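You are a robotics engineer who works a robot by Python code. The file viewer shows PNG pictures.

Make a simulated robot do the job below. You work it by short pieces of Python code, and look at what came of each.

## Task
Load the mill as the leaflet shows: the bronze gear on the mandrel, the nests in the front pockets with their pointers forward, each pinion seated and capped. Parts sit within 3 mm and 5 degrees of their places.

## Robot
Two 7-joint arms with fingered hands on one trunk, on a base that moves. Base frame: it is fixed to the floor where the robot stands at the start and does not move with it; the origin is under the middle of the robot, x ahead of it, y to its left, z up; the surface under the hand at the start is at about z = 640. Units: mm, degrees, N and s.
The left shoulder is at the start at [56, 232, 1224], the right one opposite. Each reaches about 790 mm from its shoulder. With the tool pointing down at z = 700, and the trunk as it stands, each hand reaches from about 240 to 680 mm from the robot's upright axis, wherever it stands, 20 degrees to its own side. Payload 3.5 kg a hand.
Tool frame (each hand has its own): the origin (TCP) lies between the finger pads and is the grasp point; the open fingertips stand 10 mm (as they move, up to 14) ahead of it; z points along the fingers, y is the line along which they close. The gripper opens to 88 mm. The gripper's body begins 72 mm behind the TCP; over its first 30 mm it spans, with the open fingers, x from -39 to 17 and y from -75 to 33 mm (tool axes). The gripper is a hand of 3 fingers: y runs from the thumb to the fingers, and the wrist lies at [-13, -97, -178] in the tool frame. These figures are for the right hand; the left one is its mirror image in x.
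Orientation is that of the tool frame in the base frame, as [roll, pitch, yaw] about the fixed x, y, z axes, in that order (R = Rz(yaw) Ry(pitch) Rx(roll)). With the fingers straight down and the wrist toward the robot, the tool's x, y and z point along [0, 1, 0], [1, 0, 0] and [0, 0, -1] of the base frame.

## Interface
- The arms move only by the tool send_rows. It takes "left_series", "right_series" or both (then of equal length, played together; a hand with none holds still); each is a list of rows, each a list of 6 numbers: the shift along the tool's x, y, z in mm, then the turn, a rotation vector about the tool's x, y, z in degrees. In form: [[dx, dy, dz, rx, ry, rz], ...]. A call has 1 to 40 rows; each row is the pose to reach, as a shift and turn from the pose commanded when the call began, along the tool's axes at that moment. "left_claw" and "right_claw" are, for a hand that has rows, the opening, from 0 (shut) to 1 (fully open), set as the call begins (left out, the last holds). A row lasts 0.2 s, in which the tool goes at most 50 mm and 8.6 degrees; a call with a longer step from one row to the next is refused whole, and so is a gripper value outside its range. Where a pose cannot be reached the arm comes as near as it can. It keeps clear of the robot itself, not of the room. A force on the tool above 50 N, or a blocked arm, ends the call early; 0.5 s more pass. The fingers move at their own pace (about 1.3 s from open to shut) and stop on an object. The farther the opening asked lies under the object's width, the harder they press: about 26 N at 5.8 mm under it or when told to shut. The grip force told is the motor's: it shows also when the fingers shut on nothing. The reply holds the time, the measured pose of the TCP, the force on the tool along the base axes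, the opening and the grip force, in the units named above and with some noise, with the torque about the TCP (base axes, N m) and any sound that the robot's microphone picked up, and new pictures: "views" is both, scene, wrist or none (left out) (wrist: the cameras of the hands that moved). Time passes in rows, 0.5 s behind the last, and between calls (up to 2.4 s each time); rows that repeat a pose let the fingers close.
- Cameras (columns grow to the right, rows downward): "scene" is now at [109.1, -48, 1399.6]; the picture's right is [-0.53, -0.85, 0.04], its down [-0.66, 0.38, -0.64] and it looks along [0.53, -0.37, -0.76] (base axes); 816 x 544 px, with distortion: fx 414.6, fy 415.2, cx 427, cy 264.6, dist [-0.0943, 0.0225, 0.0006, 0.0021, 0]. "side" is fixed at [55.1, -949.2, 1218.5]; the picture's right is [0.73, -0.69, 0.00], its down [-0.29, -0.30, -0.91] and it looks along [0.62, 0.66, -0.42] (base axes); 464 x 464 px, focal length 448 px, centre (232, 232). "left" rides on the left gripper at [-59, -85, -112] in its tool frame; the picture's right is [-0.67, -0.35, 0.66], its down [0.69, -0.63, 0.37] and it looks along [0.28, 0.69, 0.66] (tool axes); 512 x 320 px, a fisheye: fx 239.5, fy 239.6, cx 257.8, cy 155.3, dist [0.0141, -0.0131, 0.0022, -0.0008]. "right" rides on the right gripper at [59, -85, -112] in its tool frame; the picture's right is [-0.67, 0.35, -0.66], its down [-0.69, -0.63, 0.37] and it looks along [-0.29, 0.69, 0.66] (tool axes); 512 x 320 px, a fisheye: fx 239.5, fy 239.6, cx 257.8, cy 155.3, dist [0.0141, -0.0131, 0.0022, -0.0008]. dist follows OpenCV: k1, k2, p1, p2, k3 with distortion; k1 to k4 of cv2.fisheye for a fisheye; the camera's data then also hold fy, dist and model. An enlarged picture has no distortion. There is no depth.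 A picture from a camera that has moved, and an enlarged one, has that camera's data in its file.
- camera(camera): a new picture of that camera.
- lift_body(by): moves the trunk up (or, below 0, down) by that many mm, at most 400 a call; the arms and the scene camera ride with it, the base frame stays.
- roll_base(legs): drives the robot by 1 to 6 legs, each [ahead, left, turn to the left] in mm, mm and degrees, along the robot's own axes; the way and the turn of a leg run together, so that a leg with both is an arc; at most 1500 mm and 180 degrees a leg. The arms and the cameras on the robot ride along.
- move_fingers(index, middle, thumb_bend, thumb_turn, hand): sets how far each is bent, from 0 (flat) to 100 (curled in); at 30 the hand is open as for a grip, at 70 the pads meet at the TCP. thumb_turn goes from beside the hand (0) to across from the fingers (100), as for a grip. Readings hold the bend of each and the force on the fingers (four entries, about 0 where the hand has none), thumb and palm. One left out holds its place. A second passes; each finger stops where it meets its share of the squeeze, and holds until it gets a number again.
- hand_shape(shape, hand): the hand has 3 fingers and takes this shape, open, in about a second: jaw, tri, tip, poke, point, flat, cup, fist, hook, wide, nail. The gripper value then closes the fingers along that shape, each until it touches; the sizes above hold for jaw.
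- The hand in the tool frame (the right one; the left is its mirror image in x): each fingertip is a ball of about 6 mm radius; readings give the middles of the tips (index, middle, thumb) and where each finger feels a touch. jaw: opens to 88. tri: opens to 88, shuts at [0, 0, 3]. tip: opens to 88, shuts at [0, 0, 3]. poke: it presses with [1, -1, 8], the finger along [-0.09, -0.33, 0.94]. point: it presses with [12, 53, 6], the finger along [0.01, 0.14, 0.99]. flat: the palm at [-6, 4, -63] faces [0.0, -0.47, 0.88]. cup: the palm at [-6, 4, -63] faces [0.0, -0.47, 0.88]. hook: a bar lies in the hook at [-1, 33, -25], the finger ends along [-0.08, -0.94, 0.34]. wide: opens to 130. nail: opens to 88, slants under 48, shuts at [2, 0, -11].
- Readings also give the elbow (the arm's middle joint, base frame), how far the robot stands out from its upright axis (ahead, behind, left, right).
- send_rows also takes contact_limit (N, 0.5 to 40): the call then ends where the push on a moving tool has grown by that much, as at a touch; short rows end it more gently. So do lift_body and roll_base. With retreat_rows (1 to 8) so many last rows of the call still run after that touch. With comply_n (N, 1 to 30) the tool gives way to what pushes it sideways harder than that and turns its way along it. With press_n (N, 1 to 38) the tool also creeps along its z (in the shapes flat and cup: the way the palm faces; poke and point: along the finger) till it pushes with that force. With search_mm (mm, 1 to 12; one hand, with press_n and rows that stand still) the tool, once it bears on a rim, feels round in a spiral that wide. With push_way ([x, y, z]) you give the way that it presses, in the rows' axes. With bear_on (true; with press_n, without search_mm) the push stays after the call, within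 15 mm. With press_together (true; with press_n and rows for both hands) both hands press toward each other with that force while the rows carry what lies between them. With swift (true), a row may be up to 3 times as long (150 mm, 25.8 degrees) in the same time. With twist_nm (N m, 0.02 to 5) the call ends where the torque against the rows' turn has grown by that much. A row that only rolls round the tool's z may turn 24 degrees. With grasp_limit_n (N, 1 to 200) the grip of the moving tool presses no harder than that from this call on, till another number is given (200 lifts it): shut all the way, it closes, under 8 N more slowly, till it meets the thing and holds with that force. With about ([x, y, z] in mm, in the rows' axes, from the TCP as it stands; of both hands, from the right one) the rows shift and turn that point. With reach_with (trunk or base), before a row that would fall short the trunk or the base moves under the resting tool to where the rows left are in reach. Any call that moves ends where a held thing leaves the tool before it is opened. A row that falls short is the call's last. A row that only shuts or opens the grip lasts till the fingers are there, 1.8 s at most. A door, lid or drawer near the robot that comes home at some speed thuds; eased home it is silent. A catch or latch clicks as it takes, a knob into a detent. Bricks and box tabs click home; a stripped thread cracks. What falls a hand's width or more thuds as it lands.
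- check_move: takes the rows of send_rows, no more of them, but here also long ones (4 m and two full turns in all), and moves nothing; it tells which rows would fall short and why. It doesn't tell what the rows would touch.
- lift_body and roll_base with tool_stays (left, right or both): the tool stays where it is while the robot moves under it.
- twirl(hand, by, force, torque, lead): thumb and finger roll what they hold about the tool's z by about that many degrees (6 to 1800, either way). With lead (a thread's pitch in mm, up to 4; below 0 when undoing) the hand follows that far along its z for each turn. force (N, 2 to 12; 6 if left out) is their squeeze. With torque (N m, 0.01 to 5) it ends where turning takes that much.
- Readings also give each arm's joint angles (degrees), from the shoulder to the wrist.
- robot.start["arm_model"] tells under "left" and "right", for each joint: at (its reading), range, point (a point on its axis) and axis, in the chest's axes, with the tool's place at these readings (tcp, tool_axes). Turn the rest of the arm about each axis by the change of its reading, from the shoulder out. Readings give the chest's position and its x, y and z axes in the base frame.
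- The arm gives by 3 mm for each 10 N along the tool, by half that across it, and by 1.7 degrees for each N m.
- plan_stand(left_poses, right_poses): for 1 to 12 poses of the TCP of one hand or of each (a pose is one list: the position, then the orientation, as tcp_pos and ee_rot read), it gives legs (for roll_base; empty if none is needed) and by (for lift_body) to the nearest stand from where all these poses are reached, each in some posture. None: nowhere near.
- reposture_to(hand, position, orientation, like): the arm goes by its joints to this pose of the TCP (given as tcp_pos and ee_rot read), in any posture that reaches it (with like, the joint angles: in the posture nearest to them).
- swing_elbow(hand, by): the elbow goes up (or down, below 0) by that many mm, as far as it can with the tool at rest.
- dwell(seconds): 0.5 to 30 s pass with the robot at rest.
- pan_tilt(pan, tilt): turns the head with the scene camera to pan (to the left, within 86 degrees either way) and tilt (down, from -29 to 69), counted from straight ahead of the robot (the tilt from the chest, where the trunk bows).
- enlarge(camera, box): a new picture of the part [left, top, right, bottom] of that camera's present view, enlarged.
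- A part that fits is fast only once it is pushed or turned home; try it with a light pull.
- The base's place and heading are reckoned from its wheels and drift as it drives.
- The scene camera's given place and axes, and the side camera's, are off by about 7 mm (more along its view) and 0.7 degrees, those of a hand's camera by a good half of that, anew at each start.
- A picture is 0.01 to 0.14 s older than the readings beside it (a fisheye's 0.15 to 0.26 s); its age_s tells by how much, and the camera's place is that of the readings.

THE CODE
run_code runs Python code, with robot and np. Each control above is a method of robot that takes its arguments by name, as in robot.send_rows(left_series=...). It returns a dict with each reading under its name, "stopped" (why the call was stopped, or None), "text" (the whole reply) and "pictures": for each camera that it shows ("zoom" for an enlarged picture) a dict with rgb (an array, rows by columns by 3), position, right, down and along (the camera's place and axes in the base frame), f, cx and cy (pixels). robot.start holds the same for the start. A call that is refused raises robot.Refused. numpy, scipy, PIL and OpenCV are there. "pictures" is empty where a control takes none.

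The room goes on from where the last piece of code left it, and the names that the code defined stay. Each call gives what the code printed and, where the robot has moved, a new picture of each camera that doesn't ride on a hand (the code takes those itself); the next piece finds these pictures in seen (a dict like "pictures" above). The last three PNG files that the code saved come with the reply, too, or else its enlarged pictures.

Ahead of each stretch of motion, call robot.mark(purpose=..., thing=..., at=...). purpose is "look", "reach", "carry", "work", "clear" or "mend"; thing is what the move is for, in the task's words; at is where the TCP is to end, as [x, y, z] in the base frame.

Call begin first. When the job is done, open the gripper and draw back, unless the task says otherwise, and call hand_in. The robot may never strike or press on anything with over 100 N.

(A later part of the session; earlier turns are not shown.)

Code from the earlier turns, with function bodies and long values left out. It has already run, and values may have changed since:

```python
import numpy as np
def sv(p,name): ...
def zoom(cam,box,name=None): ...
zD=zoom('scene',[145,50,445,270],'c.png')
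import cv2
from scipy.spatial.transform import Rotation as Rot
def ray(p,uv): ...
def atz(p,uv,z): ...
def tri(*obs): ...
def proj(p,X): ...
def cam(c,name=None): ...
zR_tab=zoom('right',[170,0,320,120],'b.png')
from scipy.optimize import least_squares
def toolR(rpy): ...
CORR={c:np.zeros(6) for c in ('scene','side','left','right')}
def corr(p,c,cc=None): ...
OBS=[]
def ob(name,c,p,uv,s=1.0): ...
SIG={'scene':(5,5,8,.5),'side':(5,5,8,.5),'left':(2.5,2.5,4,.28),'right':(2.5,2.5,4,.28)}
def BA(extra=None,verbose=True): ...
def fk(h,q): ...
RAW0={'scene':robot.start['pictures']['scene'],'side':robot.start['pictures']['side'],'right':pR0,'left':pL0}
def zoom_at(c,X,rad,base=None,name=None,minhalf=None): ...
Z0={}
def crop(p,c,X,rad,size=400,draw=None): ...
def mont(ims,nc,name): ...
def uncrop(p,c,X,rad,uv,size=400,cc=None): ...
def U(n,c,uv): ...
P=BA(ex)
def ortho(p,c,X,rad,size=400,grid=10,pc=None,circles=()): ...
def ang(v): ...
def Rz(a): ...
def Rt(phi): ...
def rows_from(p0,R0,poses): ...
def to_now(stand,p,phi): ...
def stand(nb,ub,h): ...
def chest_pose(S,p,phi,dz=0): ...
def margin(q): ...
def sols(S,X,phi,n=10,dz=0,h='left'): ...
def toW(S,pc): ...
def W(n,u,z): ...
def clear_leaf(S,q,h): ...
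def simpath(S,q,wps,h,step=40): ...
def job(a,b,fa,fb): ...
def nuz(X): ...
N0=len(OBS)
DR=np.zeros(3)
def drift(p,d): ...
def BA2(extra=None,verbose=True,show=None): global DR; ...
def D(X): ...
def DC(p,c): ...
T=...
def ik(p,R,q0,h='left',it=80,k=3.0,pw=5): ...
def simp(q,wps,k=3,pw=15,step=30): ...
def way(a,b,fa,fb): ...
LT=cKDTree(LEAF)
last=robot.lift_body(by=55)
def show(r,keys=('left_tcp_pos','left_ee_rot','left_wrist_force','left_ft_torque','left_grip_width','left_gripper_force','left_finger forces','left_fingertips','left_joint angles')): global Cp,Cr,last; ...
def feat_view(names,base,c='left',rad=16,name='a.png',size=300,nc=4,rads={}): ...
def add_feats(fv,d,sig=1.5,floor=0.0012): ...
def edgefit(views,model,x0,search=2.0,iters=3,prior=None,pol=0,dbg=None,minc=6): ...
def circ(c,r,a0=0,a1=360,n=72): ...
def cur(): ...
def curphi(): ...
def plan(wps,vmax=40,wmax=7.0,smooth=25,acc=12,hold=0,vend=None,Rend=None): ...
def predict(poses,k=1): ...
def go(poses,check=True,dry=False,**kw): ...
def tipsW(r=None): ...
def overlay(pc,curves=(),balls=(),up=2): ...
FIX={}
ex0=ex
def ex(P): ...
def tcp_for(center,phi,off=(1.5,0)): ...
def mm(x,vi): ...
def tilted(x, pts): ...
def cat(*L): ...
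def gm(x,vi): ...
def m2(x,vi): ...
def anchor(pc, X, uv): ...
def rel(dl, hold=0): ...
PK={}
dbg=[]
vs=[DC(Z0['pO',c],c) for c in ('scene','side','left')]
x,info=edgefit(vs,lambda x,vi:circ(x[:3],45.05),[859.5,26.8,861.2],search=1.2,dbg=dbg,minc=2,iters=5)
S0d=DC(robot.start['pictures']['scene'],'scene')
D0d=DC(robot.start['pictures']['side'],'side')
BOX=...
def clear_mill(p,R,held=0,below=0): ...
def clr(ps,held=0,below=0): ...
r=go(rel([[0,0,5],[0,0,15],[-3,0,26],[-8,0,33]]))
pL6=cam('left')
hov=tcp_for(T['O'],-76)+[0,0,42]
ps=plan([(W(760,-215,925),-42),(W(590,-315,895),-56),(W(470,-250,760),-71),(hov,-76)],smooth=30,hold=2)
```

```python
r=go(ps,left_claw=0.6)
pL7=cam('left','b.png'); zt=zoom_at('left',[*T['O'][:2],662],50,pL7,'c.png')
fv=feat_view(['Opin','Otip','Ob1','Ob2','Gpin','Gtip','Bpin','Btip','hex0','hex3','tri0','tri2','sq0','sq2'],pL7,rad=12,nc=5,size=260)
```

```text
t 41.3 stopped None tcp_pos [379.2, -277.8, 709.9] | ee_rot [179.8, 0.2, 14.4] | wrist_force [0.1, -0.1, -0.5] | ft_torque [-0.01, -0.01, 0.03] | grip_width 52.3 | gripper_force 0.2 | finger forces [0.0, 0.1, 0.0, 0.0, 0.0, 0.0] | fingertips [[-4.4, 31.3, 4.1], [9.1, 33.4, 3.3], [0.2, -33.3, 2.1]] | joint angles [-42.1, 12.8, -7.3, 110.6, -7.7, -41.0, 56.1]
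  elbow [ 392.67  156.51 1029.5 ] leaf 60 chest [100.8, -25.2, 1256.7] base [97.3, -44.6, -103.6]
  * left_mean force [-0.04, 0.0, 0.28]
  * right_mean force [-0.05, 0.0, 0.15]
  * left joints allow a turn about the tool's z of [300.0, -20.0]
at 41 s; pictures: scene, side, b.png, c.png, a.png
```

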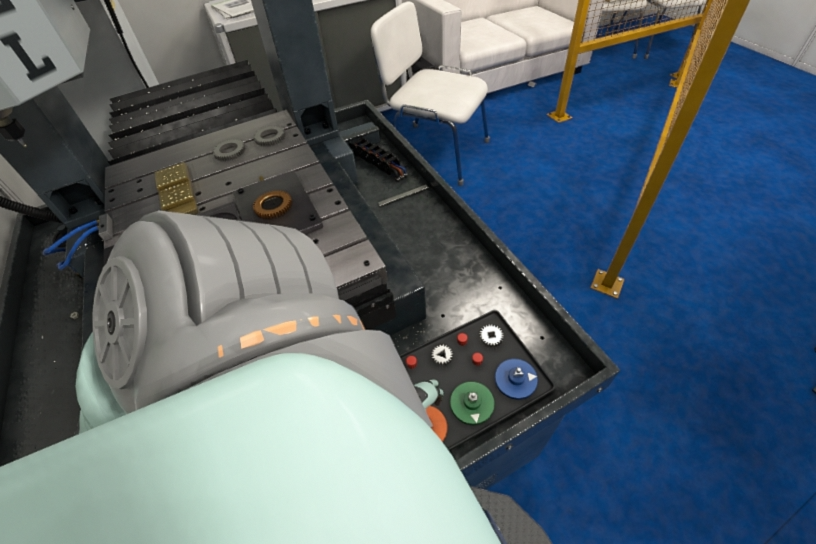

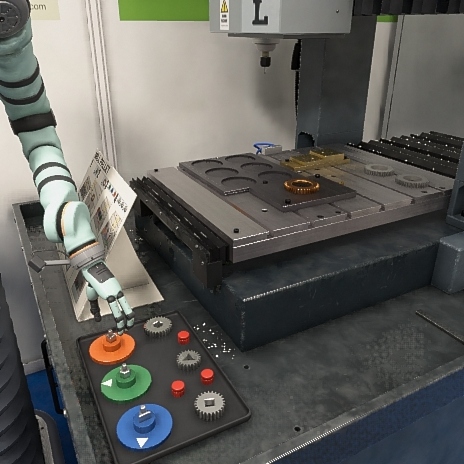

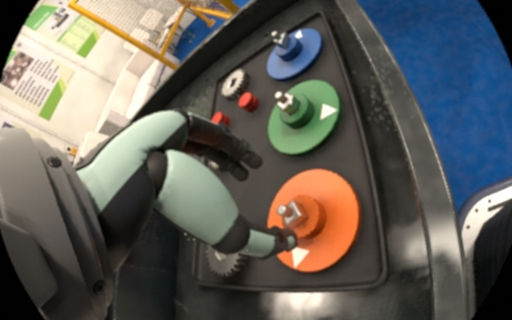

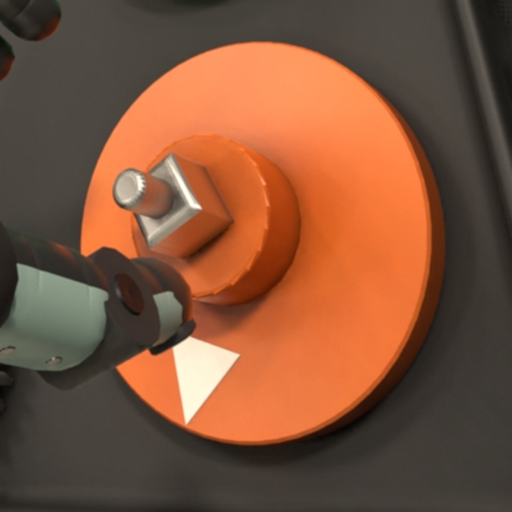

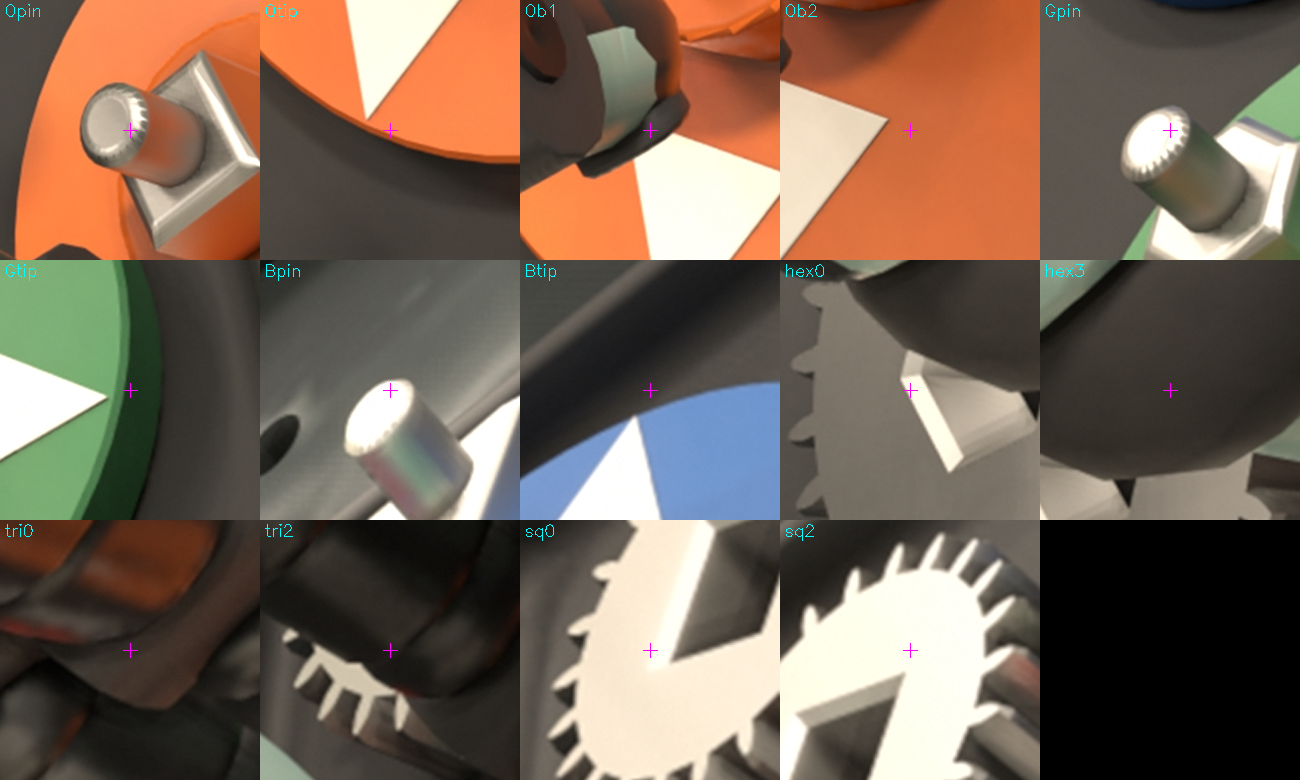

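```python
add_feats(fv,dict(Opin=(109,123),Otip=(366,121),Ob2=(889,119),Gpin=(1153,142),Gtip=(108,397),Bpin=(378,414),Btip=(636,415),hex0=(901,380),sq2=(907,671)))
BA2(ex,show=['Opin','Otip','Gpin','Bpin','hexp','mand','sT','sP'])
zs=zoom('side',[80,300,150,370])
def nestmodel(vs,tilt=True):
    def f(x,vi):
        a=ang(vs[vi]['position']-x[:3]); xx=x if tilt else np.r_[x[:3],0,0]
        return tilted(xx,cat(circ([0,0,-.3],42.5,a+100,a+260,40),circ([0,0,-.7],42.9,a-80,a+80,30),circ([0,0,-x[-1]],42.9,a-55,a+55,24),circ([0,0,0],17,a-70,a+70,16),circ([0,0,x[-2]],16.8,n=30)))
    return f
vs=[corr(zt,'left'),DC(zs,'side'),DC(Z0['O','scene'],'scene'),DC(Z0['O','side'],'side')]; dbg=[]
xo,info=edgefit(vs,nestmodel(vs,False),[*P['Opin'][:2],P['Otip'][2]-.2,12.8,7.5],search=1.2,dbg=dbg,iters=4); print(xo,info)
mont(dbg,2,'a.png')
```

```text
scene [ 6.44  1.89 14.22 -0.63  0.11 -0.26] [1.3  1.57 0.6  0.09 0.11 0.06]
side [ 2.18  3.39  1.82  0.16  0.14 -0.31] [1.42 1.6  1.2  0.09 0.09 0.08]
left [ 2.79 -0.58 -2.14  0.05 -0.62  0.28] [0.42 0.49 0.59 0.05 0.06 0.04]
right [ 4.31  2.06  4.34 -0.02  0.32  0.02] [1.34 1.07 0.79 0.11 0.13 0.08]
drift [ 0.58 -1.06  2.03] [0.49 0.46 0.06]
Opin [ 380.1 -275.4  689.3] [0.5 0.4 0.6]
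Otip [ 403.3 -240.5  652.1] [0.5 0.4 0.6]
Gpin [ 353.1 -377.4  689.2] [0.6 0.5 0.6]
Bpin [ 328.1 -479.3  689.2] [0.7 0.6 0.6]
hexp [ 482.  -280.2  657.1] [0.7 0.6 0.6]
mand [ 882.  -298.9  875.1] [0.9 0.5 1. ]
sT [ 627.5 -357.   854.8] [0.6 0.5 0.7]
sP [ 858.8 -204.7  867. ] [1.5 0.5 1.1]
rms 0.7313495033171942 [('Btip', 'scene', array([-0.3, -2.5])), ('hole1', 'left', array([-1. , -2.1])), ('hole2', 'left', array([ 0.7, -3.5])), ('hole3', 'left', array([ 0.9, -2.7])), ('sFR', 'left', array([ 0.7, -4.2]))]
[ 380.01 -275.25  652.02   13.35    7.97] (553, 377, 0.134)
at 41 s; pictures: a.png
```

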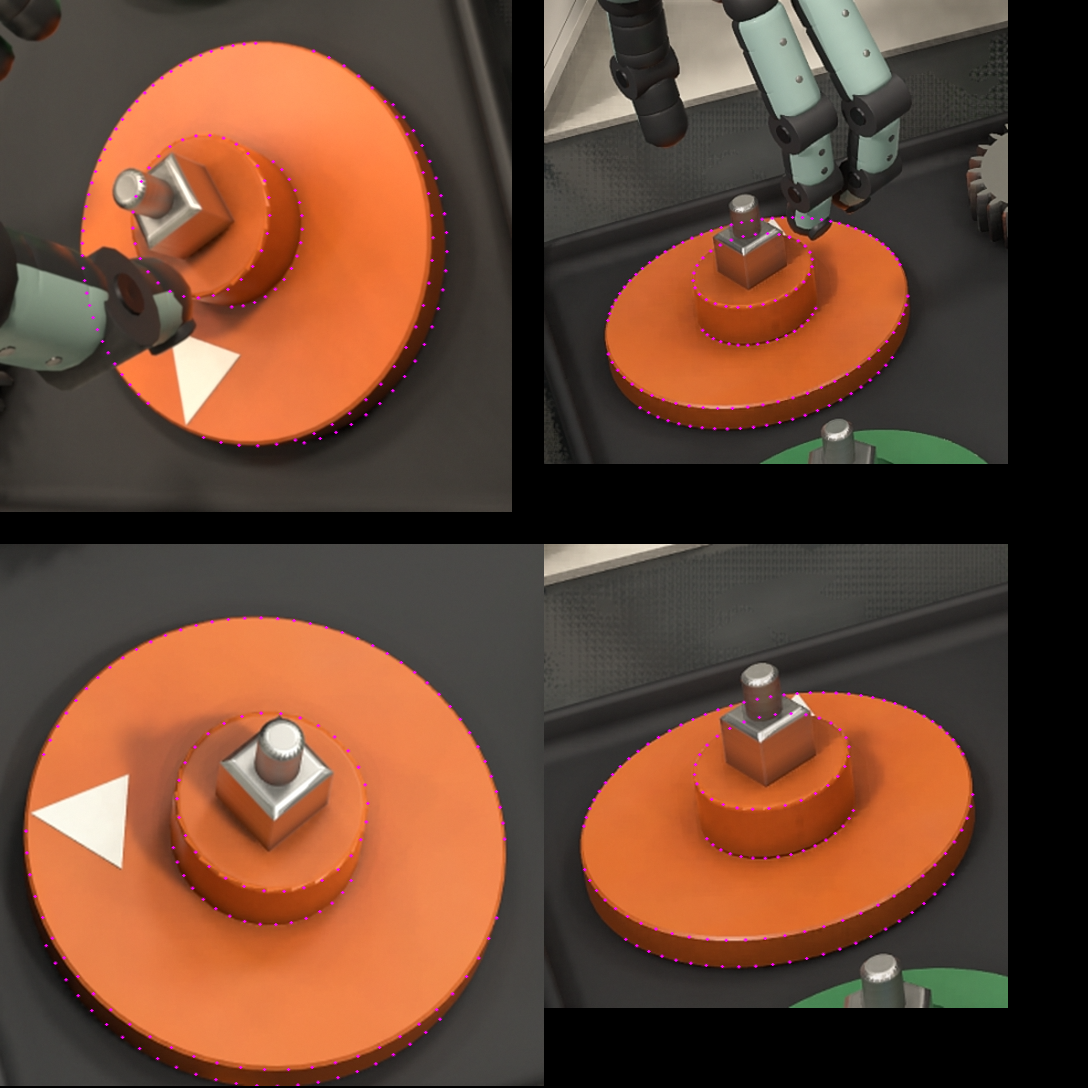

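```python
tg_=tcp_for([380.0,-275.3,663.3],-76,(1.5,-0.5))
ps=plan([(tg_+[0,0,25],-76),(tg_,-76)],vmax=10,acc=4,smooth=5)
r=go(ps,contact_limit=4)
r=robot.send_rows(left_series=[[0]*6],left_claw=0.0,grasp_limit_n=18); show(r)
pL8=cam('left'); zt=zoom_at('left',[*T['O'][:2],658],52,pL8,'a.png'); zs=zoom('side',[80,300,150,370],'b.png')
```

```text
t 43.7 stopped None tcp_pos [376.6, -278.1, 663.0] | ee_rot [179.7, 0.1, 13.8] | wrist_force [0.8, -0.9, -0.3] | ft_torque [-0.01, 0.0, 0.05] | grip_width 52.3 | gripper_force 0.1 | finger forces [0.0, 0.2, 0.1, 0.0, 0.1, 0.1] | fingertips [[-4.4, 31.3, 4.1], [9.1, 33.4, 3.3], [0.2, -33.3, 2.1]] | joint angles [-37.6, 11.8, -7.9, 98.4, -16.0, -32.6, 59.9]
  elbow [ 387.9   135.53 1013.1 ] leaf 43 chest [100.8, -25.3, 1257.0] base [97.3, -44.6, -103.6]
  * left joints allow a turn about the tool's z of [300.0, -20.0]
t 44.6 stopped None tcp_pos [376.4, -277.6, 663.2] | ee_rot [179.7, 0.1, 13.8] | wrist_force [0.0, 0.3, 1.4] | ft_torque [-0.05, 0.0, -0.02] | grip_width 35.2 | gripper_force 0.0 | finger forces [1.0, 0.0, 0.0, 0.0, 0.7, 0.0] | fingertips [[-4.5, 20.5, 3.3], [8.8, 21.1, 2.4], [0.2, -26.5, 2.6]] | joint angles [-37.7, 11.8, -7.9, 98.5, -15.9, -32.7, 59.9]
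  elbow [ 387.9   135.53 1013.1 ] leaf 43 chest [100.6, -25.0, 1257.0] base [97.3, -44.6, -103.6]
  * left_mean force [-0.12, 0.05, 0.43]
  * left_touch [[-8.3, 23.1, 9.3], None, [0.2, -19.4, 2.9]]
  * right_mean force [-0.18, -0.09, 0.3]
  * left joints allow a turn about the tool's z of [300.0, -20.0]
at 45 s; pictures: scene, side, a.png, b.png
```

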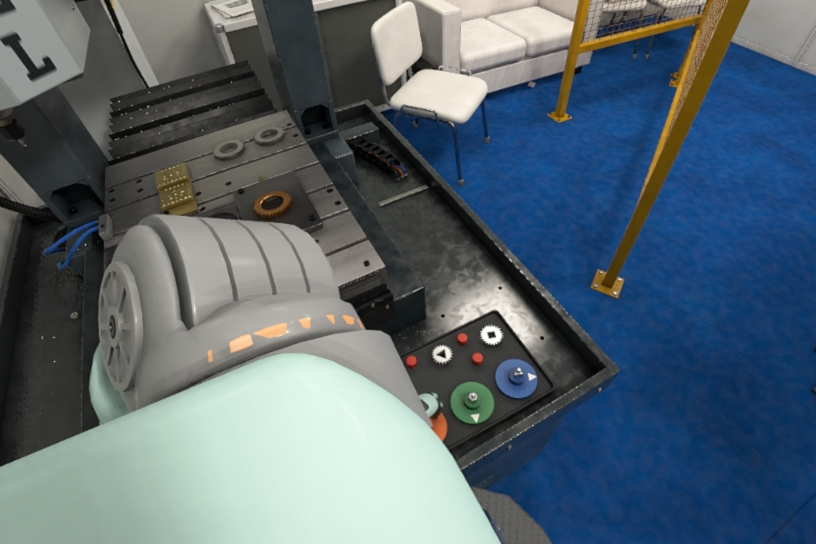

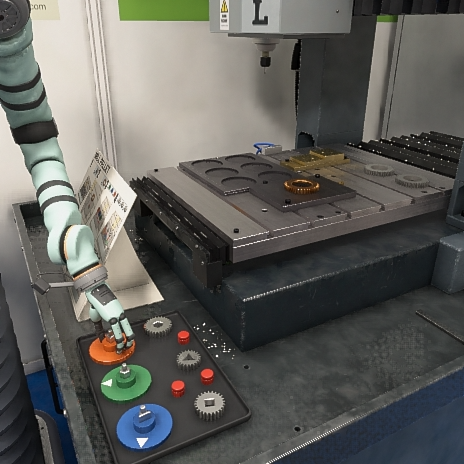

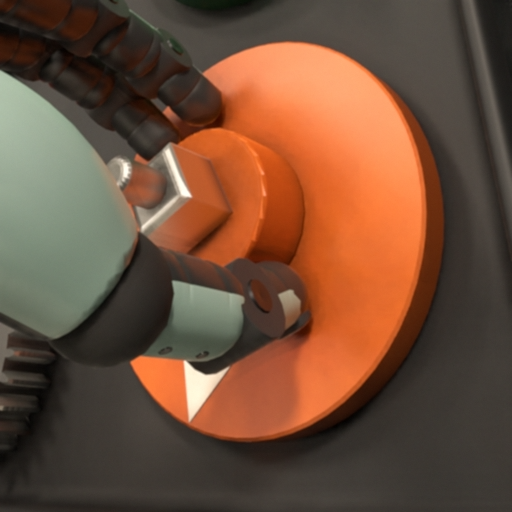

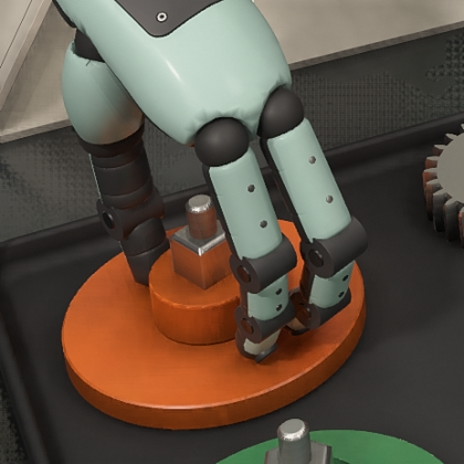

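```python
r=robot.dwell(seconds=0.5); show(r)
pL8=cam('left'); zt=zoom_at('left',[*T['O'][:2],658],52,pL8,'a.png'); zs=zoom('side',[80,300,150,370],'b.png')
```

```text
t 45.1 stopped None tcp_pos [378.1, -277.9, 664.1] | ee_rot [179.5, 0.1, 13.7] | wrist_force [-0.5, -1.4, 2.3] | ft_torque [-0.06, 0.0, -0.01] | grip_width 27.0 | gripper_force 5.3 | finger forces [3.5, 0.9, 0.1, 0.1, 0.6, 0.0] | fingertips [[-6.4, 15.2, 4.5], [9.0, 15.7, 3.6], [-0.3, -28.6, 2.9]] | joint angles [-37.7, 11.8, -7.8, 98.5, -16.0, -32.6, 59.9]
  elbow [ 387.9   135.53 1013.1 ] leaf 43 chest [100.7, -25.4, 1257.1] base [97.3, -44.6, -103.6]
  * left_mean force [0.01, -1.23, 1.71]
  * left_touch [[-8.3, 14.1, 9.3], [8.2, 9.7, 2.7], [0.7, -22.6, 3.1]]
  * right_mean force [0.06, 0.22, -0.19]
at 45 s; pictures: scene, side, a.png, b.png
```

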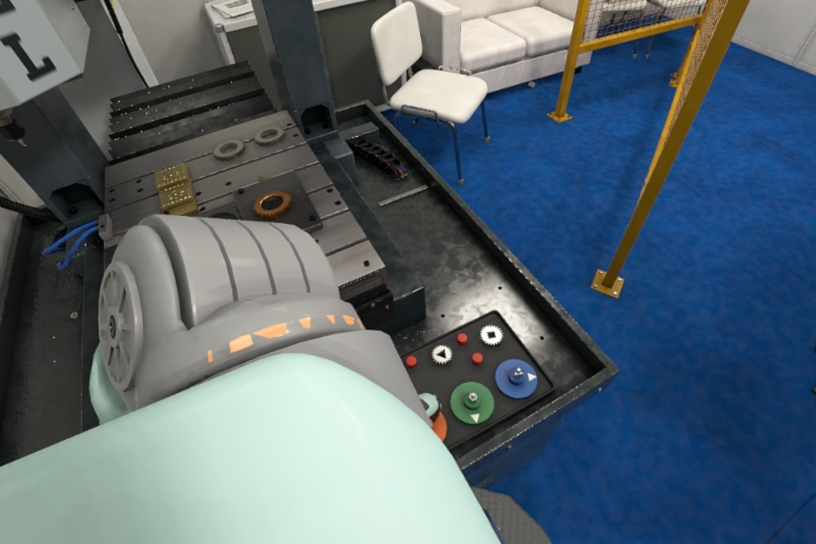

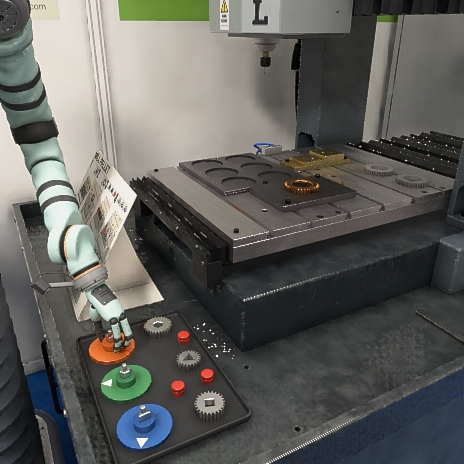

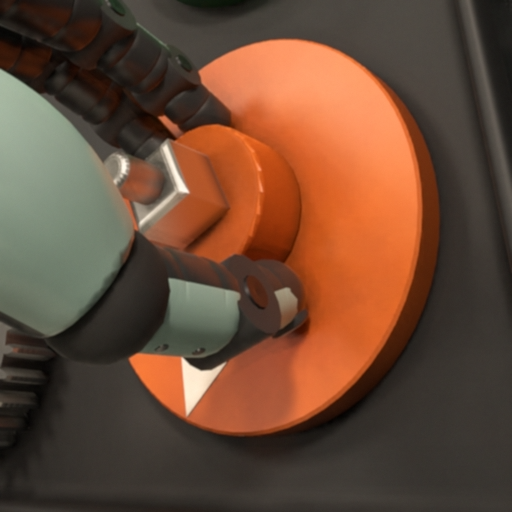

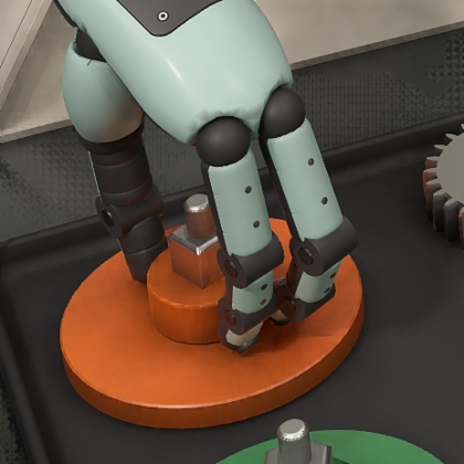

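```python
r=go(rel([[0,0,1.0]],hold=2),check=False)
pL8=cam('left'); zt=zoom_at('left',[*T['O'][:2],658],52,pL8,'a.png'); zs=zoom('side',[80,300,150,370],'b.png')
vs=[corr(zt,'left'),DC(zs,'side')]; dbg=[]
def nestfit(vs,x0,search=2.0,dbg=None):
    f=nestmodel(vs,True)
    x,info=edgefit(vs,lambda x,vi:f(np.r_[x,13.35,7.97],vi),x0,search=search,dbg=dbg,iters=5)
    p_,R_=cur(); print('nest',x,info,'in hand',R_.T@(x[:3]-p_)); return x
xo2=nestfit(vs,[*xo[:3],0,0],dbg=dbg); mont(dbg,2,'c.png')
```

```text
t 45.9 stopped None tcp_pos [377.7, -276.4, 663.1] | ee_rot [179.8, 0.1, 13.8] | wrist_force [-0.1, -0.2, 0.2] | ft_torque [0.02, -0.01, -0.01] | grip_width 22.3 | gripper_force 18.4 | finger forces [12.4, 6.5, 0.0, 0.1, 18.0, 0.1] | fingertips [[-5.3, 11.8, 2.7], [8.9, 14.2, 2.1], [0.4, -25.2, 3.5]] | joint angles [-37.8, 11.7, -7.9, 98.6, -16.0, -32.6, 59.9]
  elbow [ 386.24  132.89 1016.3 ] leaf 44 chest [100.8, -25.2, 1257.0] base [97.3, -44.6, -103.6]
  * left_mean force [0.07, 0.14, -0.21]
  * left_touch [[-5.0, 10.1, 4.1], [8.5, 11.0, 2.8], [-0.1, -22.2, 3.6]]
  * right_mean force [0.09, 0.09, 0.06]
  * left joints allow a turn about the tool's z of [300.0, -20.0]
nest [ 379.62 -273.22  651.54   -0.54    0.43] (237, 117, 0.235) in hand [ 2.64 -2.67 11.55]
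at 46 s; pictures: scene, side, a.png, b.png, c.png
```

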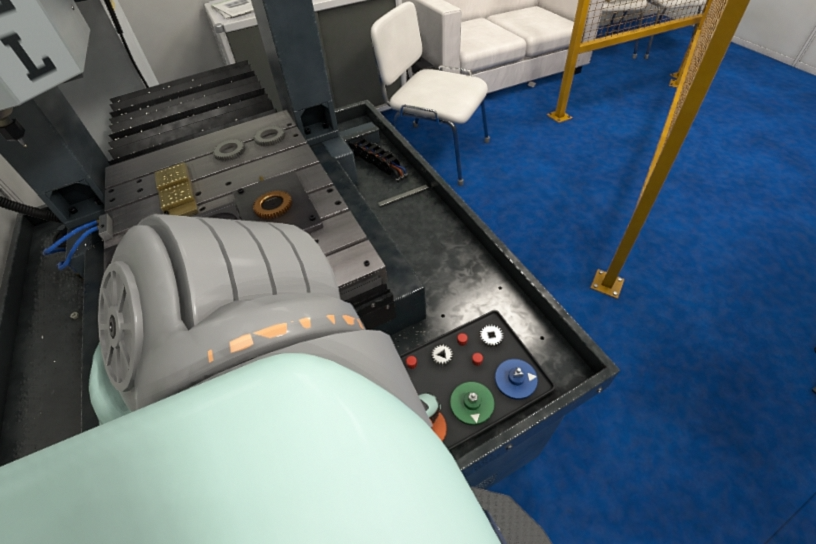

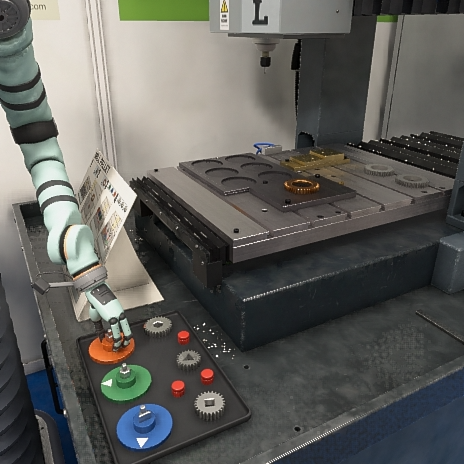

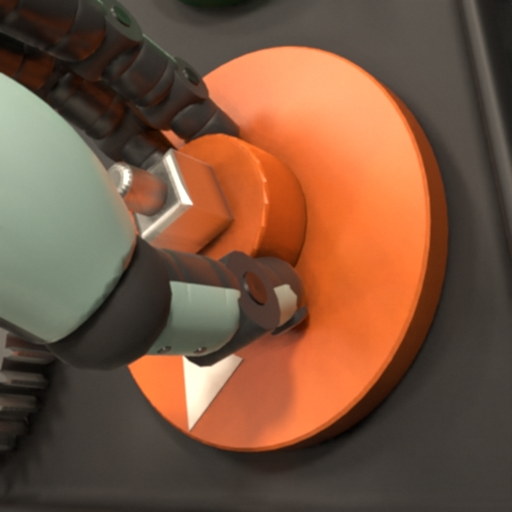

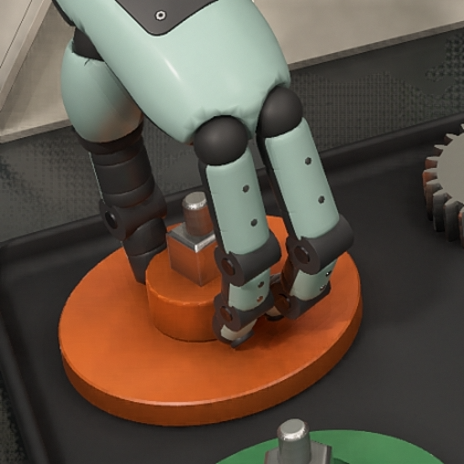

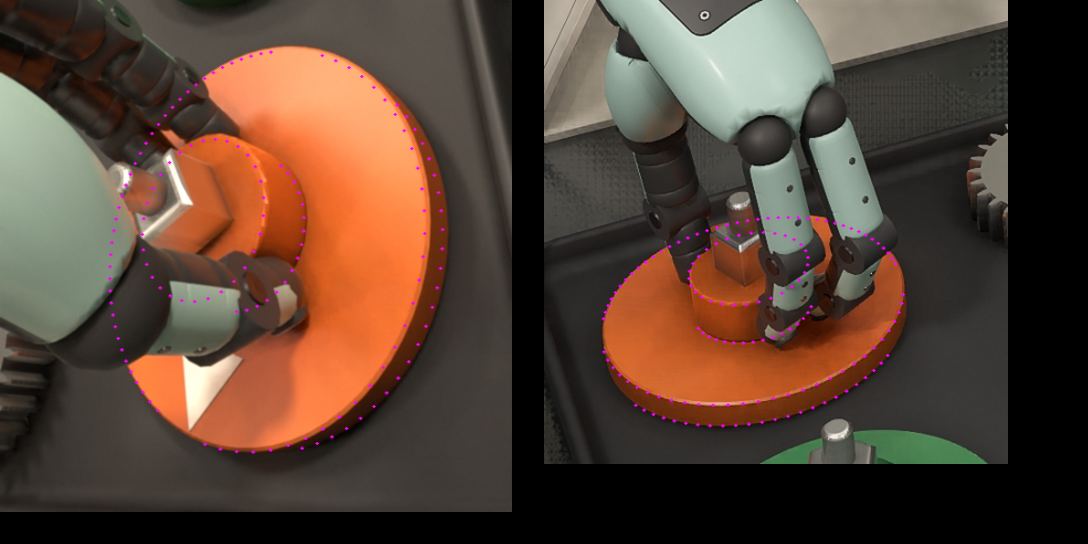

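```python
def BA3(extra=None,show=None,sp=0.7,sr=0.09):
    global DR,VIEWC
    names=sorted({o[0] for o in OBS}); cams=list(CORR); ix={n:i for i,n in enumerate(names)}
    groups={}
    for i,(n,c,p,uv,s) in enumerate(OBS): groups.setdefault((c,i<N0 or c=='side',tuple(p['position'])),[]).append(i)
    keys=list(groups); nv=len(keys)
    G=[]
    for k in keys:
        v=groups[k]; p=OBS[v[0]][2]
        xy=np.array([[(OBS[i][3][0]-OBS[i][2]['cx'])/OBS[i][2]['f'],(OBS[i][3][1]-OBS[i][2]['cy'])/OBS[i][2]['f']] for i in v])
        s=np.array([OBS[i][4]/OBS[i][2]['f'] for i in v])[:,None]*np.sqrt(1+(xy**2).sum(1))[:,None]**1.5
        hand=np.array([OBS[i][0] in FIX for i in v])
        G.append((k[0],k[1],p,np.array([ix[OBS[i][0]] for i in v]),xy,s,v,hand))
    x0=np.concatenate([np.concatenate([CORR[c] for c in cams]),DR,np.zeros(6*nv),np.ravel([P[n] for n in names])]); o=27+6*nv
    def nrm(q,X):
        X=X-q['position']; return np.stack([X@q['right'],X@q['down']],1)/(X@q['along'])[:,None]
    def res(x):
        cc={c:x[6*i:6*i+6] for i,c in enumerate(cams)}; d=x[24:27]; X=x[o:].reshape(-1,3); V=x[27:o].reshape(-1,6)
        r=[]
        for gi,(c,old,p,ii,xy,s,_,hand) in enumerate(G):
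            q=corr(p,c,cc[c]+(V[gi] if c!='side' else 0)); q=drift(q,d) if old else q
            e=nrm(q,X[ii])-xy
            if hand.any() and c=='left': e[hand]=nrm(corr(p,c,cc[c]),X[ii[hand]])-xy[hand]
            r.append((e/s).ravel())
        for c in cams:
            s=SIG[c]; r+=[cc[c][:3]/np.array(s[:3]),cc[c][3:]/s[3]]
        r+=[d/[10,10,2],(V/[sp,sp,sp,sr,sr,sr]).ravel()]
        if extra: r.append(np.array(extra({n:X[i] for i,n in enumerate(names)})))
        return np.concatenate(r)
    s=least_squares(res,x0,loss='soft_l1',f_scale=2,max_nfev=15); x=s.x
    for i,c in enumerate(cams): CORR[c]=x[6*i:6*i+6]
    DR=x[24:27]
    for i,n in enumerate(names): P[n]=x[o+3*i:o+3+3*i]
    sd=np.sqrt(np.diag(np.linalg.inv(s.jac.T@s.jac)))
    VIEWC={k:x[27+6*i:33+6*i] for i,k in enumerate(keys)}
    for i,c in enumerate(cams): print(c,CORR[c].round(2),sd[6*i:6*i+6].round(2))
    print('drift',DR); 
    for k in keys: print('  view',k[0],np.round(k[2]),VIEWC[k].round(2))
    for n in (show or []): i=ix[n]; print(n,P[n].round(1),sd[o+3*i:o+3+3*i].round(1))
    order=[i for g_ in G for i in g_[6]]; r=s.fun[:2*len(OBS)].reshape(-1,2)
    print('rms',np.sqrt((r**2).mean()),[(OBS[i][0],OBS[i][1],r[k].round(1)) for k,i in enumerate(order) if np.abs(r[k]).max()>2])
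for n in FIX:
    pass
ex1=lambda P: ex0(P)+[v for n,X in FIX.items() for v in (P[n]-X)/0.8]
BA3(ex1,show=['Opin','Otip','Gpin','Bpin','hexp','mand','sT','sP'])
p_,R_=cur(); print('cam in tool',R_.T@(zt['position']-p_),R_.T@zt['along'])
dbg=[]; xo2=nestfit([corr(zt,'left')],[380,-274,652,0,0],dbg=dbg); xs=nestfit([DC(zs,'side')],[380,-274,652,0,0],dbg=dbg); mont(dbg,2,'a.png')
```

```text
scene [ 3.95  6.61 15.31 -0.34  0.2  -0.36] [1.83 2.32 1.46 0.15 0.14 0.12]
side [ 2.41  0.61  2.82  0.    0.06 -0.21] [2.34 1.94 2.03 0.11 0.14 0.12]
left [ 2.16  0.62 -2.    0.12 -0.54  0.19] [0.68 0.69 0.93 0.11 0.12 0.1 ]
right [ 3.12  0.95  3.92 -0.07  0.28 -0.04] [1.73 1.49 1.42 0.16 0.17 0.14]
drift [ 1.66 -0.65  1.99]
  view scene [ 109.  -48. 1400.] [ 0.08  0.28  0.12 -0.03  0.05  0.03]
  view side [  55. -949. 1218.] [-0.  0.  0.  0.  0.  0.]
  view right [ 239. -350. 1156.] [ 0.21  0.07  0.11 -0.01  0.03 -0.  ]
  view left [ 388. -136. 1260.] [-0.1   0.25  0.04 -0.05 -0.01  0.01]
  view scene [  42.  -84. 1399.] [-0.1  -0.13 -0.15  0.01 -0.04  0.02]
  view scene [ 150. -134. 1399.] [ 0.09 -0.03  0.11  0.   -0.   -0.06]
  view left [ 484. -403. 1086.] [ 0.37  0.74  0.47 -0.04  0.01  0.03]
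  view left [ 629. -225. 1017.] [ 0.34 -0.57 -0.38  0.06  0.01 -0.  ]
  view side [  55. -949. 1218.] [ 0. -0. -0. -0. -0. -0.]
  view left [ 784. -308. 1004.] [-0.38 -0.05  0.35  0.01 -0.02  0.01]
  view left [ 301. -210.  821.] [ 0.19 -0.14 -0.91  0.03 -0.02 -0.03]
Opin [ 380.2 -274.4  690.1] [0.9 0.8 1. ]
Otip [ 403.2 -239.5  653. ] [0.9 0.8 1.1]
Gpin [ 353.3 -376.   690.1] [1.  0.9 1. ]
Bpin [ 328.4 -477.8  690.1] [1.1 1.1 1. ]
hexp [ 481.6 -279.2  657.8] [1.  0.9 1. ]
mand [ 883.8 -297.6  873.3] [1.3 0.8 1.2]
sT [ 627.1 -356.2  855.5] [0.9 0.7 0.9]
sP [ 858.9 -204.4  866.5] [1.7 0.9 1.3]
rms 0.38216213874289745 []
cam in tool [ -59.75  -84.98 -111.79] [0.29 0.69 0.66]
nest [ 378.86 -272.36  652.66   -0.1    -0.04] (122, 101, 0.066) in hand [ 2.11 -3.68 10.42]
nest [ 380.63 -270.68  651.61    0.09   -0.2 ] (126, 92, 0.075) in hand [ 4.23 -4.9  11.47]
at 46 s; pictures: a.png
```

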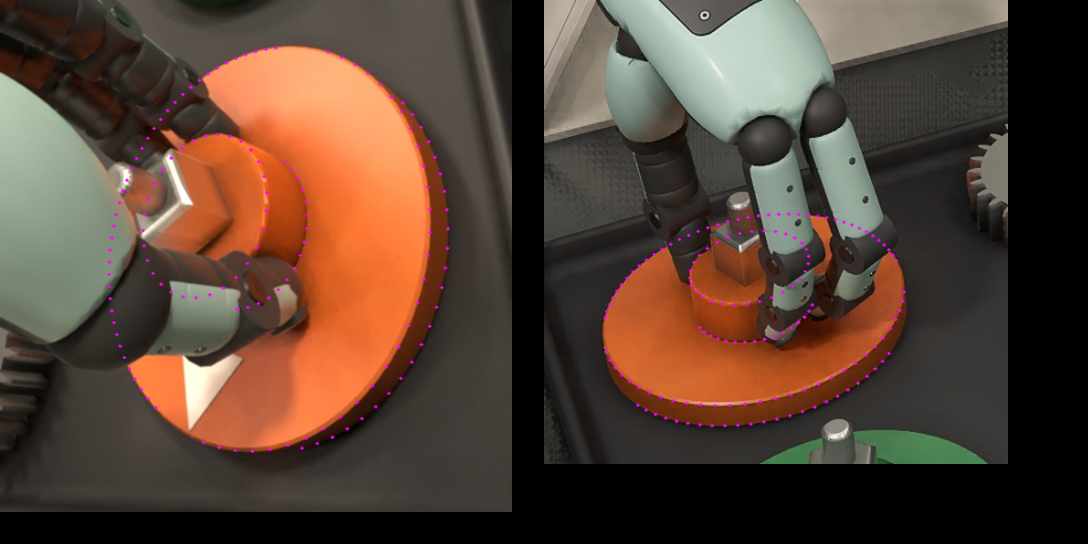

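```python
pc=corr(zt,'left'); tipX=atz(pc,(189.5,430.5),xo2[2]+.2); b2X=atz(pc,(242,358),xo2[2]+.2)
pa=ang(tipX-xo2[:3]); print('pointer',pa,np.linalg.norm((tipX-xo2[:3])[:2]),ang(b2X-xo2[:3]),'before',ang(P['Otip']-P['Opin']),ang(P['Ob2']-P['Opin']))
p_,R_=cur(); nin=R_.T@(xo2[:3]-p_); FWD=167.3
fb=curphi()+FWD-pa; print('place phi',fb)
pOc=np.array([858.3,27.0,861.3])
hov=tcp_for([*pOc[:2],889],fb,nin[:2])
robot.mark(purpose='carry',thing='orange nest to the left front pocket',at=[float(x) for x in hov-[0,0,17]])
f0=curphi()
ps=plan([(p_+[0,0,55],f0),(W(480,-260,780),f0+12),(W(600,-315,905),f0+34),(W(770,-110,925),f0+68),(hov+[0,0,28],fb),(hov,fb)],smooth=22,hold=2)
print(len(ps),predict(ps)); print(clr(ps,43,19))
r=go(ps)
pL9=cam('left','a.png'); zt=zoom_at('left',[*pOc[:2],870],66,pL9,'b.png'); zs=zoom_at('side',np.linalg.inv(Rz(DR[2]))@(pOc+[0,0,15]),70,RAW0['side'],'c.png')
p_,R_=cur(); print('cam in tool',R_.T@(zt['position']-p_))
```

```text
pointer 56.23415011907719 41.75370319349827 75.40464919983047 before 56.50739842675564 76.08018573998932
place phi 34.86619894801375
30 pred err 0.0 margin 19 leaf 47 q [-36.  23.  83.  77.  36. -87.  78.] elbow [ 473.  147. 1053.]
[46. 54. 67. 81. 94. 74. 54. 38. 27. 39. 40. 41. 44. 47. 50. 37. 29. 26. 25. 24. 39. 38. 37. 36. 33. 22. 11.  7.  7.  7.]
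t 52.5 stopped None tcp_pos [860.5, 27.8, 890.1] | ee_rot [-180.0, 0.0, 124.9] | wrist_force [-0.3, -0.2, -2.1] | ft_torque [-0.04, -0.02, 0.01] | grip_width 20.4 | gripper_force 17.9 | finger forces [11.0, 7.5, 0.0, 0.0, 17.4, 0.0] | fingertips [[-3.4, 11.4, 3.9], [10.0, 14.4, 2.2], [0.8, -24.9, 1.5]] | joint angles [-37.4, 22.6, 82.3, 77.8, 37.9, -87.6, 78.7]
  elbow [ 471.28  150.39 1056.1 ] leaf 106 chest [102.6, -25.6, 1256.4] base [97.3, -44.6, -103.6]
  * left_mean force [0.07, -0.1, -1.79]
  * left_touch [[-2.8, 10.2, 5.0], [8.6, 11.2, 3.2], [1.1, -21.1, 1.9]]
  * right_mean force [0.03, 0.06, 0.05]
  * left joints allow a turn about the tool's z of [100.0, -70.0]
cam in tool [ -60.75  -84.2  -112.1 ]
at 53 s; pictures: scene, side, a.png, b.png, c.png
```

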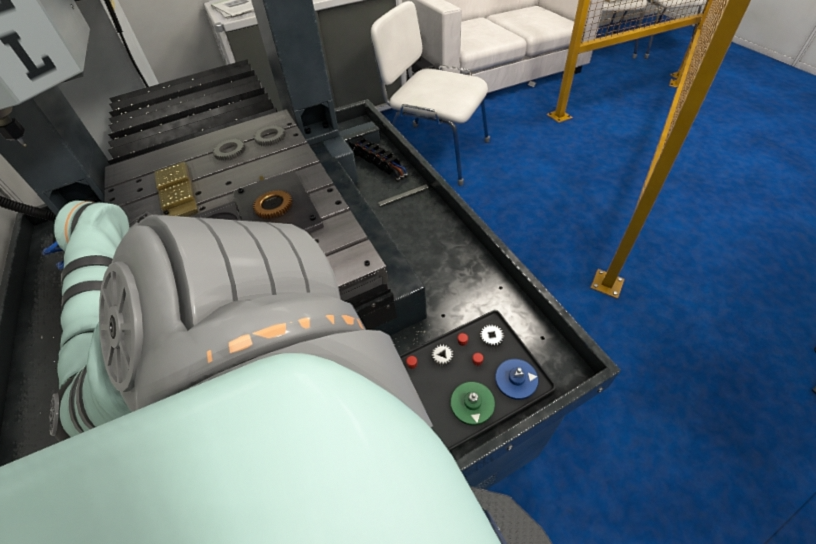

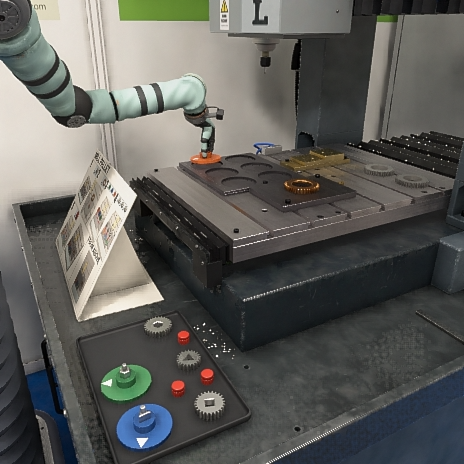

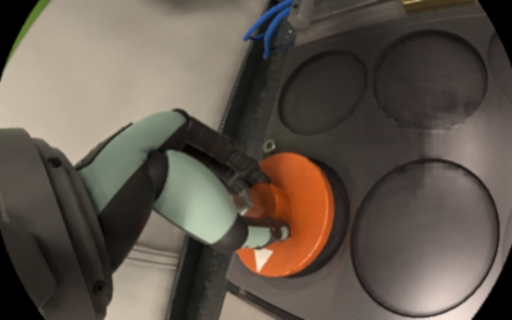

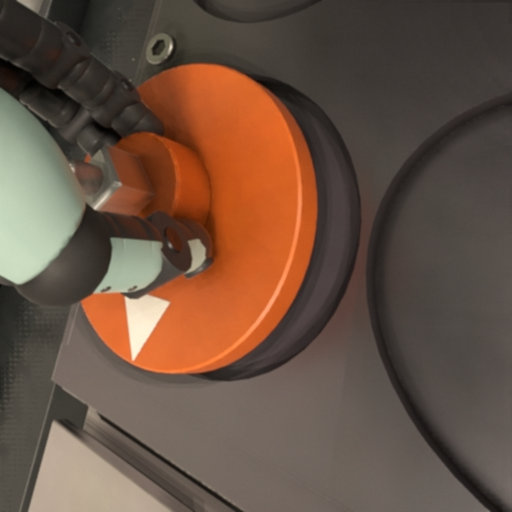

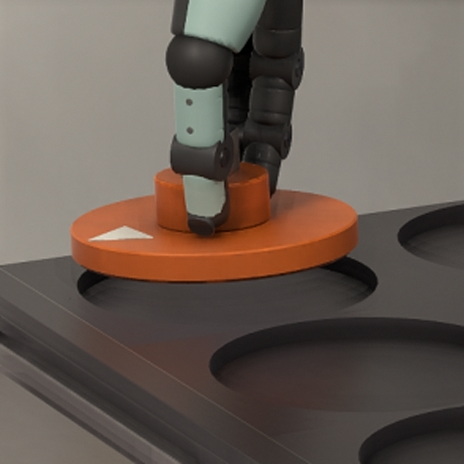

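```python
LOG=[]
def logcams():
    pl_=cam('left'); pr_=cam('right'); LOG.append((last['left_tcp_pos'],last['left_ee_rot'],{k:v for k,v in pl_.items() if k!='rgb'},last['right_tcp_pos'],pr_['position']))
    return pl_
logcams()
zw=zoom('left',[270,10,505,320]); zsw=zoom('side',[180,140,275,200])
dbg=[]
p_,R_=cur(); n0=p_+R_@nin
xn=nestfit([corr(zt,'left')],[*n0,0,0],search=3,dbg=dbg); xs=nestfit([DC(zs,'side')],[*n0,0,0],search=3,dbg=dbg)
vs=[corr(zt,'left'),corr(zw,'left')]
def pgrid(x,i,j):
    a=np.radians(x[3]); n_=np.array([np.cos(a),np.sin(a),0]); u_=np.array([-n_[1],n_[0],0])
    return x[:3]-i*x[4]*u_+j*x[5]*n_
def pm(x,vi):
    if vi==0: return cat(circ(pgrid(x,0,0),45.05,190,345,50),circ(pgrid(x,1,0),45.05,30,130,30))
    return cat(circ(pgrid(x,1,0),45.05),circ(pgrid(x,0,1),45.05),circ(pgrid(x,1,1),45.05),circ(pgrid(x,0,0),45.05,220,340,30))
xp,info=edgefit(vs,pm,[*pOc,-12.7,93.3,107.5],search=3,dbg=dbg,minc=2,iters=6); print('pockets hand',xp,info)
mont([cv2.convertScaleAbs(d,alpha=1.6) for d in dbg],2,'a.png')
```

```text
nest [855.65  28.92 878.96  -3.06  -0.23] (135, 85, 0.085) in hand [ 3.7  -3.34 11.14]
nest [856.28  30.43 879.45  -3.11  -0.3 ] (135, 99, 0.089) in hand [ 4.58 -1.96 10.65]
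pockets hand [856.57  25.39 859.97 -12.76  92.29 108.59] (325, 206, 0.133)
at 53 s; pictures: a.png
```

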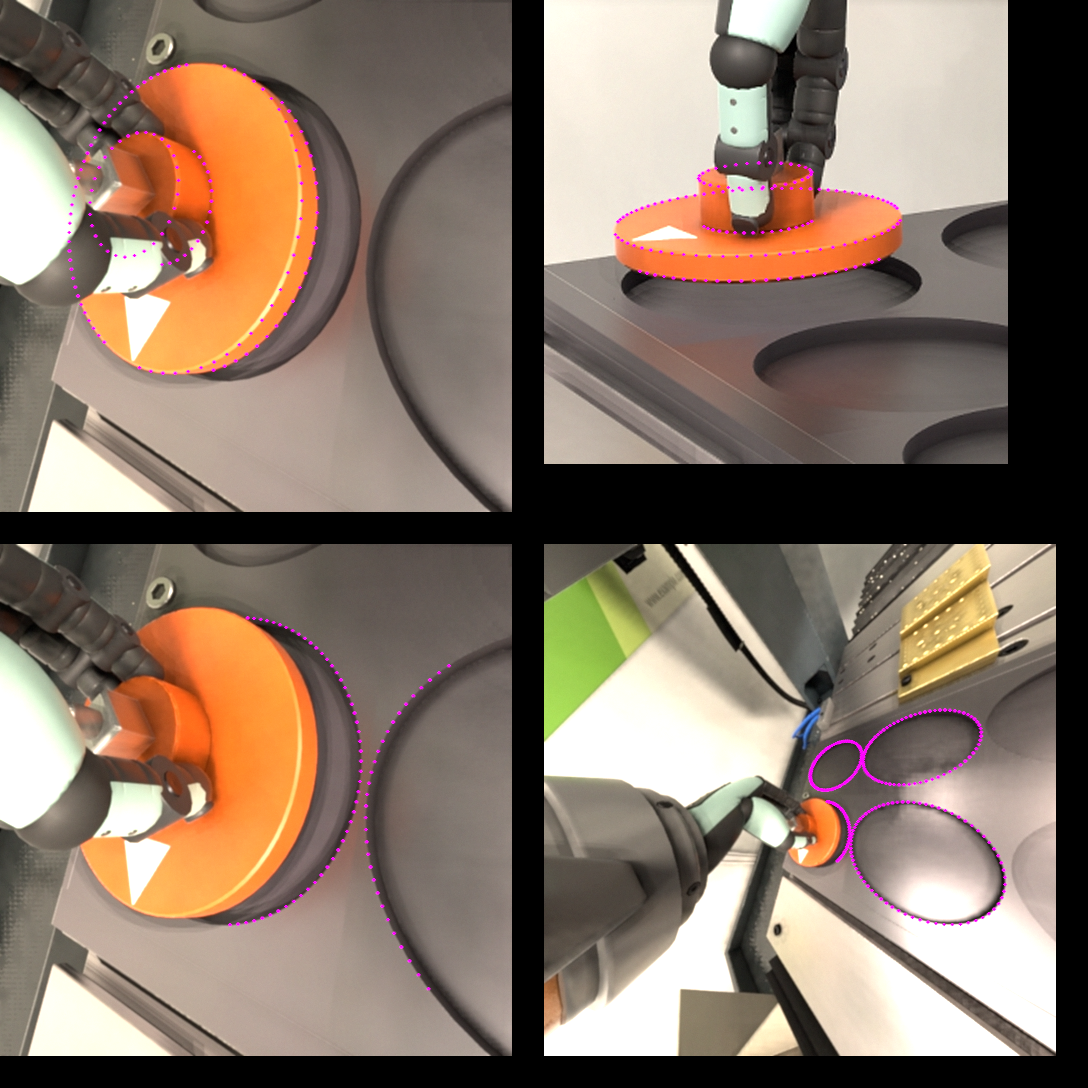

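```python
def onplane(pc,uv,x,h=0.2):
    R=Rot.from_rotvec(np.radians([x[3],x[4],0])).as_matrix(); o,d=ray(pc,uv); n_=R[:,2]
    X=o+d*((x[:3]+h*n_-o)@n_)/(d@n_); return R.T@(X-x[:3])
def whitetri(pc,x,rmin=22,rmax=44):
    R=Rot.from_rotvec(np.radians([x[3],x[4],0])).as_matrix()
    gx,gy=np.meshgrid(np.arange(-44,44,.2),np.arange(-44,44,.2)); L=np.stack([gx,gy,0*gx+.2],-1).reshape(-1,3)
    uv=proj(pc,L@R.T+x[:3]).reshape(*gx.shape,2).astype(np.float32)
    im=cv2.remap(np.ascontiguousarray(pc['rgb']).astype(np.uint8),uv[...,0],uv[...,1],cv2.INTER_LINEAR).astype(int)
    rr=np.hypot(gx,gy); m=((im.min(2)>150)&(im.max(2)-im.min(2)<50)&(rr>rmin)&(rr<rmax)).astype(np.uint8)
    n,lab,stt,cen=cv2.connectedComponentsWithStats(m); out=[]
    for i in range(1,n):
        if stt[i,4]*.04>40:
            k=lab==i; far=k&(rr>34); out.append((round(stt[i,4]*.04),round(ang([gx[k].mean(),gy[k].mean()]),2),round(ang([gx[far].mean(),gy[far].mean()]),2) if far.any() else None,round(rr[k].max(),1)))
    return out
pc=corr(zt,'left'); t_=onplane(pc,(132.5,361.5),xn); print('pointer',ang(t_),np.linalg.norm(t_),whitetri(pc,xn),whitetri(DC(zs,'side'),xs))
def fix_and_lower(x,target,dyaw,zs_,lead=3):
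    """level part x (centre, tilt), bring its centre over target, then go down by the depths zs_"""
    p0,R0=cur(); Rl=Rz(dyaw)@Rot.from_rotvec(np.radians([-x[3],-x[4],0])).as_matrix(); rv=Rot.from_matrix(Rl).as_rotvec(); out=[]
    for i,z in enumerate(zs_):
        s=min(1,(i+1)/lead); Ri=Rot.from_rotvec(rv*s).as_matrix()
        c=x[:3]+s*np.array([target[0]-x[0],target[1]-x[1],0])-[0,0,z]
        out.append((c+Ri@(p0-x[:3]),Ri@R0))
    return out
dy=(180+xp[3])-ang(t_); print('dyaw',dy)
r=go(fix_and_lower(xn,xp[:2],dy,[1,2.5,4.5,7,10,13,15,17,19,21]),contact_limit=5)
pL10=logcams(); zt=zoom_at('left',[*xp[:2],865],60,pL10,'a.png'); zs=zoom_at('side',np.linalg.inv(Rz(DR[2]))@(pOc+[0,0,10]),70,RAW0['side'],'b.png')
xn2=nestfit([corr(zt,'left')],[*xp[:2],xn[2]+last['left_tcp_pos'][2]-890.1,0,0],search=2); print(whitetri(corr(zt,'left'),xn2))
```

```text
pointer 170.82740036135792 42.02875224386077 [(113, np.float64(171.53), np.float64(170.84), np.float64(40.9)), (88, np.float64(145.23), np.float64(135.84), np.float64(35.2))] [(139, np.float64(170.43), np.float64(170.61), np.float64(40.4))]
dyaw -3.5828829340641732
t 55.1 stopped stopped in row 10 (left hand): the force on the tool changed by as much as was asked; the commanded pose now lies on the row's line, as far along as the tool got tcp_pos [861.9, 23.0, 875.1] | ee_rot [178.2, -2.8, 121.6] | wrist_force [0.1, -0.4, 0.6] | ft_torque [0.0, 0.0, -0.01] | grip_width 20.6 | gripper_force 18.2 | finger forces [11.5, 7.2, 0.1, 0.0, 17.2, 0.0] | fingertips [[-3.4, 11.4, 3.9], [10.0, 14.4, 2.2], [0.8, -24.9, 1.5]] | joint angles [-37.0, 22.7, 79.0, 76.1, 34.1, -83.5, 76.4]
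  elbow [ 473.28  146.13 1052.3 ] leaf 100 chest [102.2, -25.7, 1256.4] base [97.3, -44.6, -103.6]
  * left_touch [[-2.2, 9.5, 3.9], [8.7, 10.9, 3.5], [1.9, -20.9, 1.3]]
  * left joints allow a turn about the tool's z of [100.0, -70.0]
  * stopped in row 10 (left hand) the force on the tool changed by as much as was asked; the commanded pose now lies on the row's line, as far along as the tool got
nest [856.98  26.92 863.69   0.    -0.02] (135, 71, 0.205) in hand [ 5.35 -2.5  11.62]
[(126, np.float64(167.92), np.float64(167.02), np.float64(41.3)), (95, np.float64(141.49), np.float64(132.6), np.float64(35.3))]
at 55 s; pictures: scene, side, a.png, b.png
```

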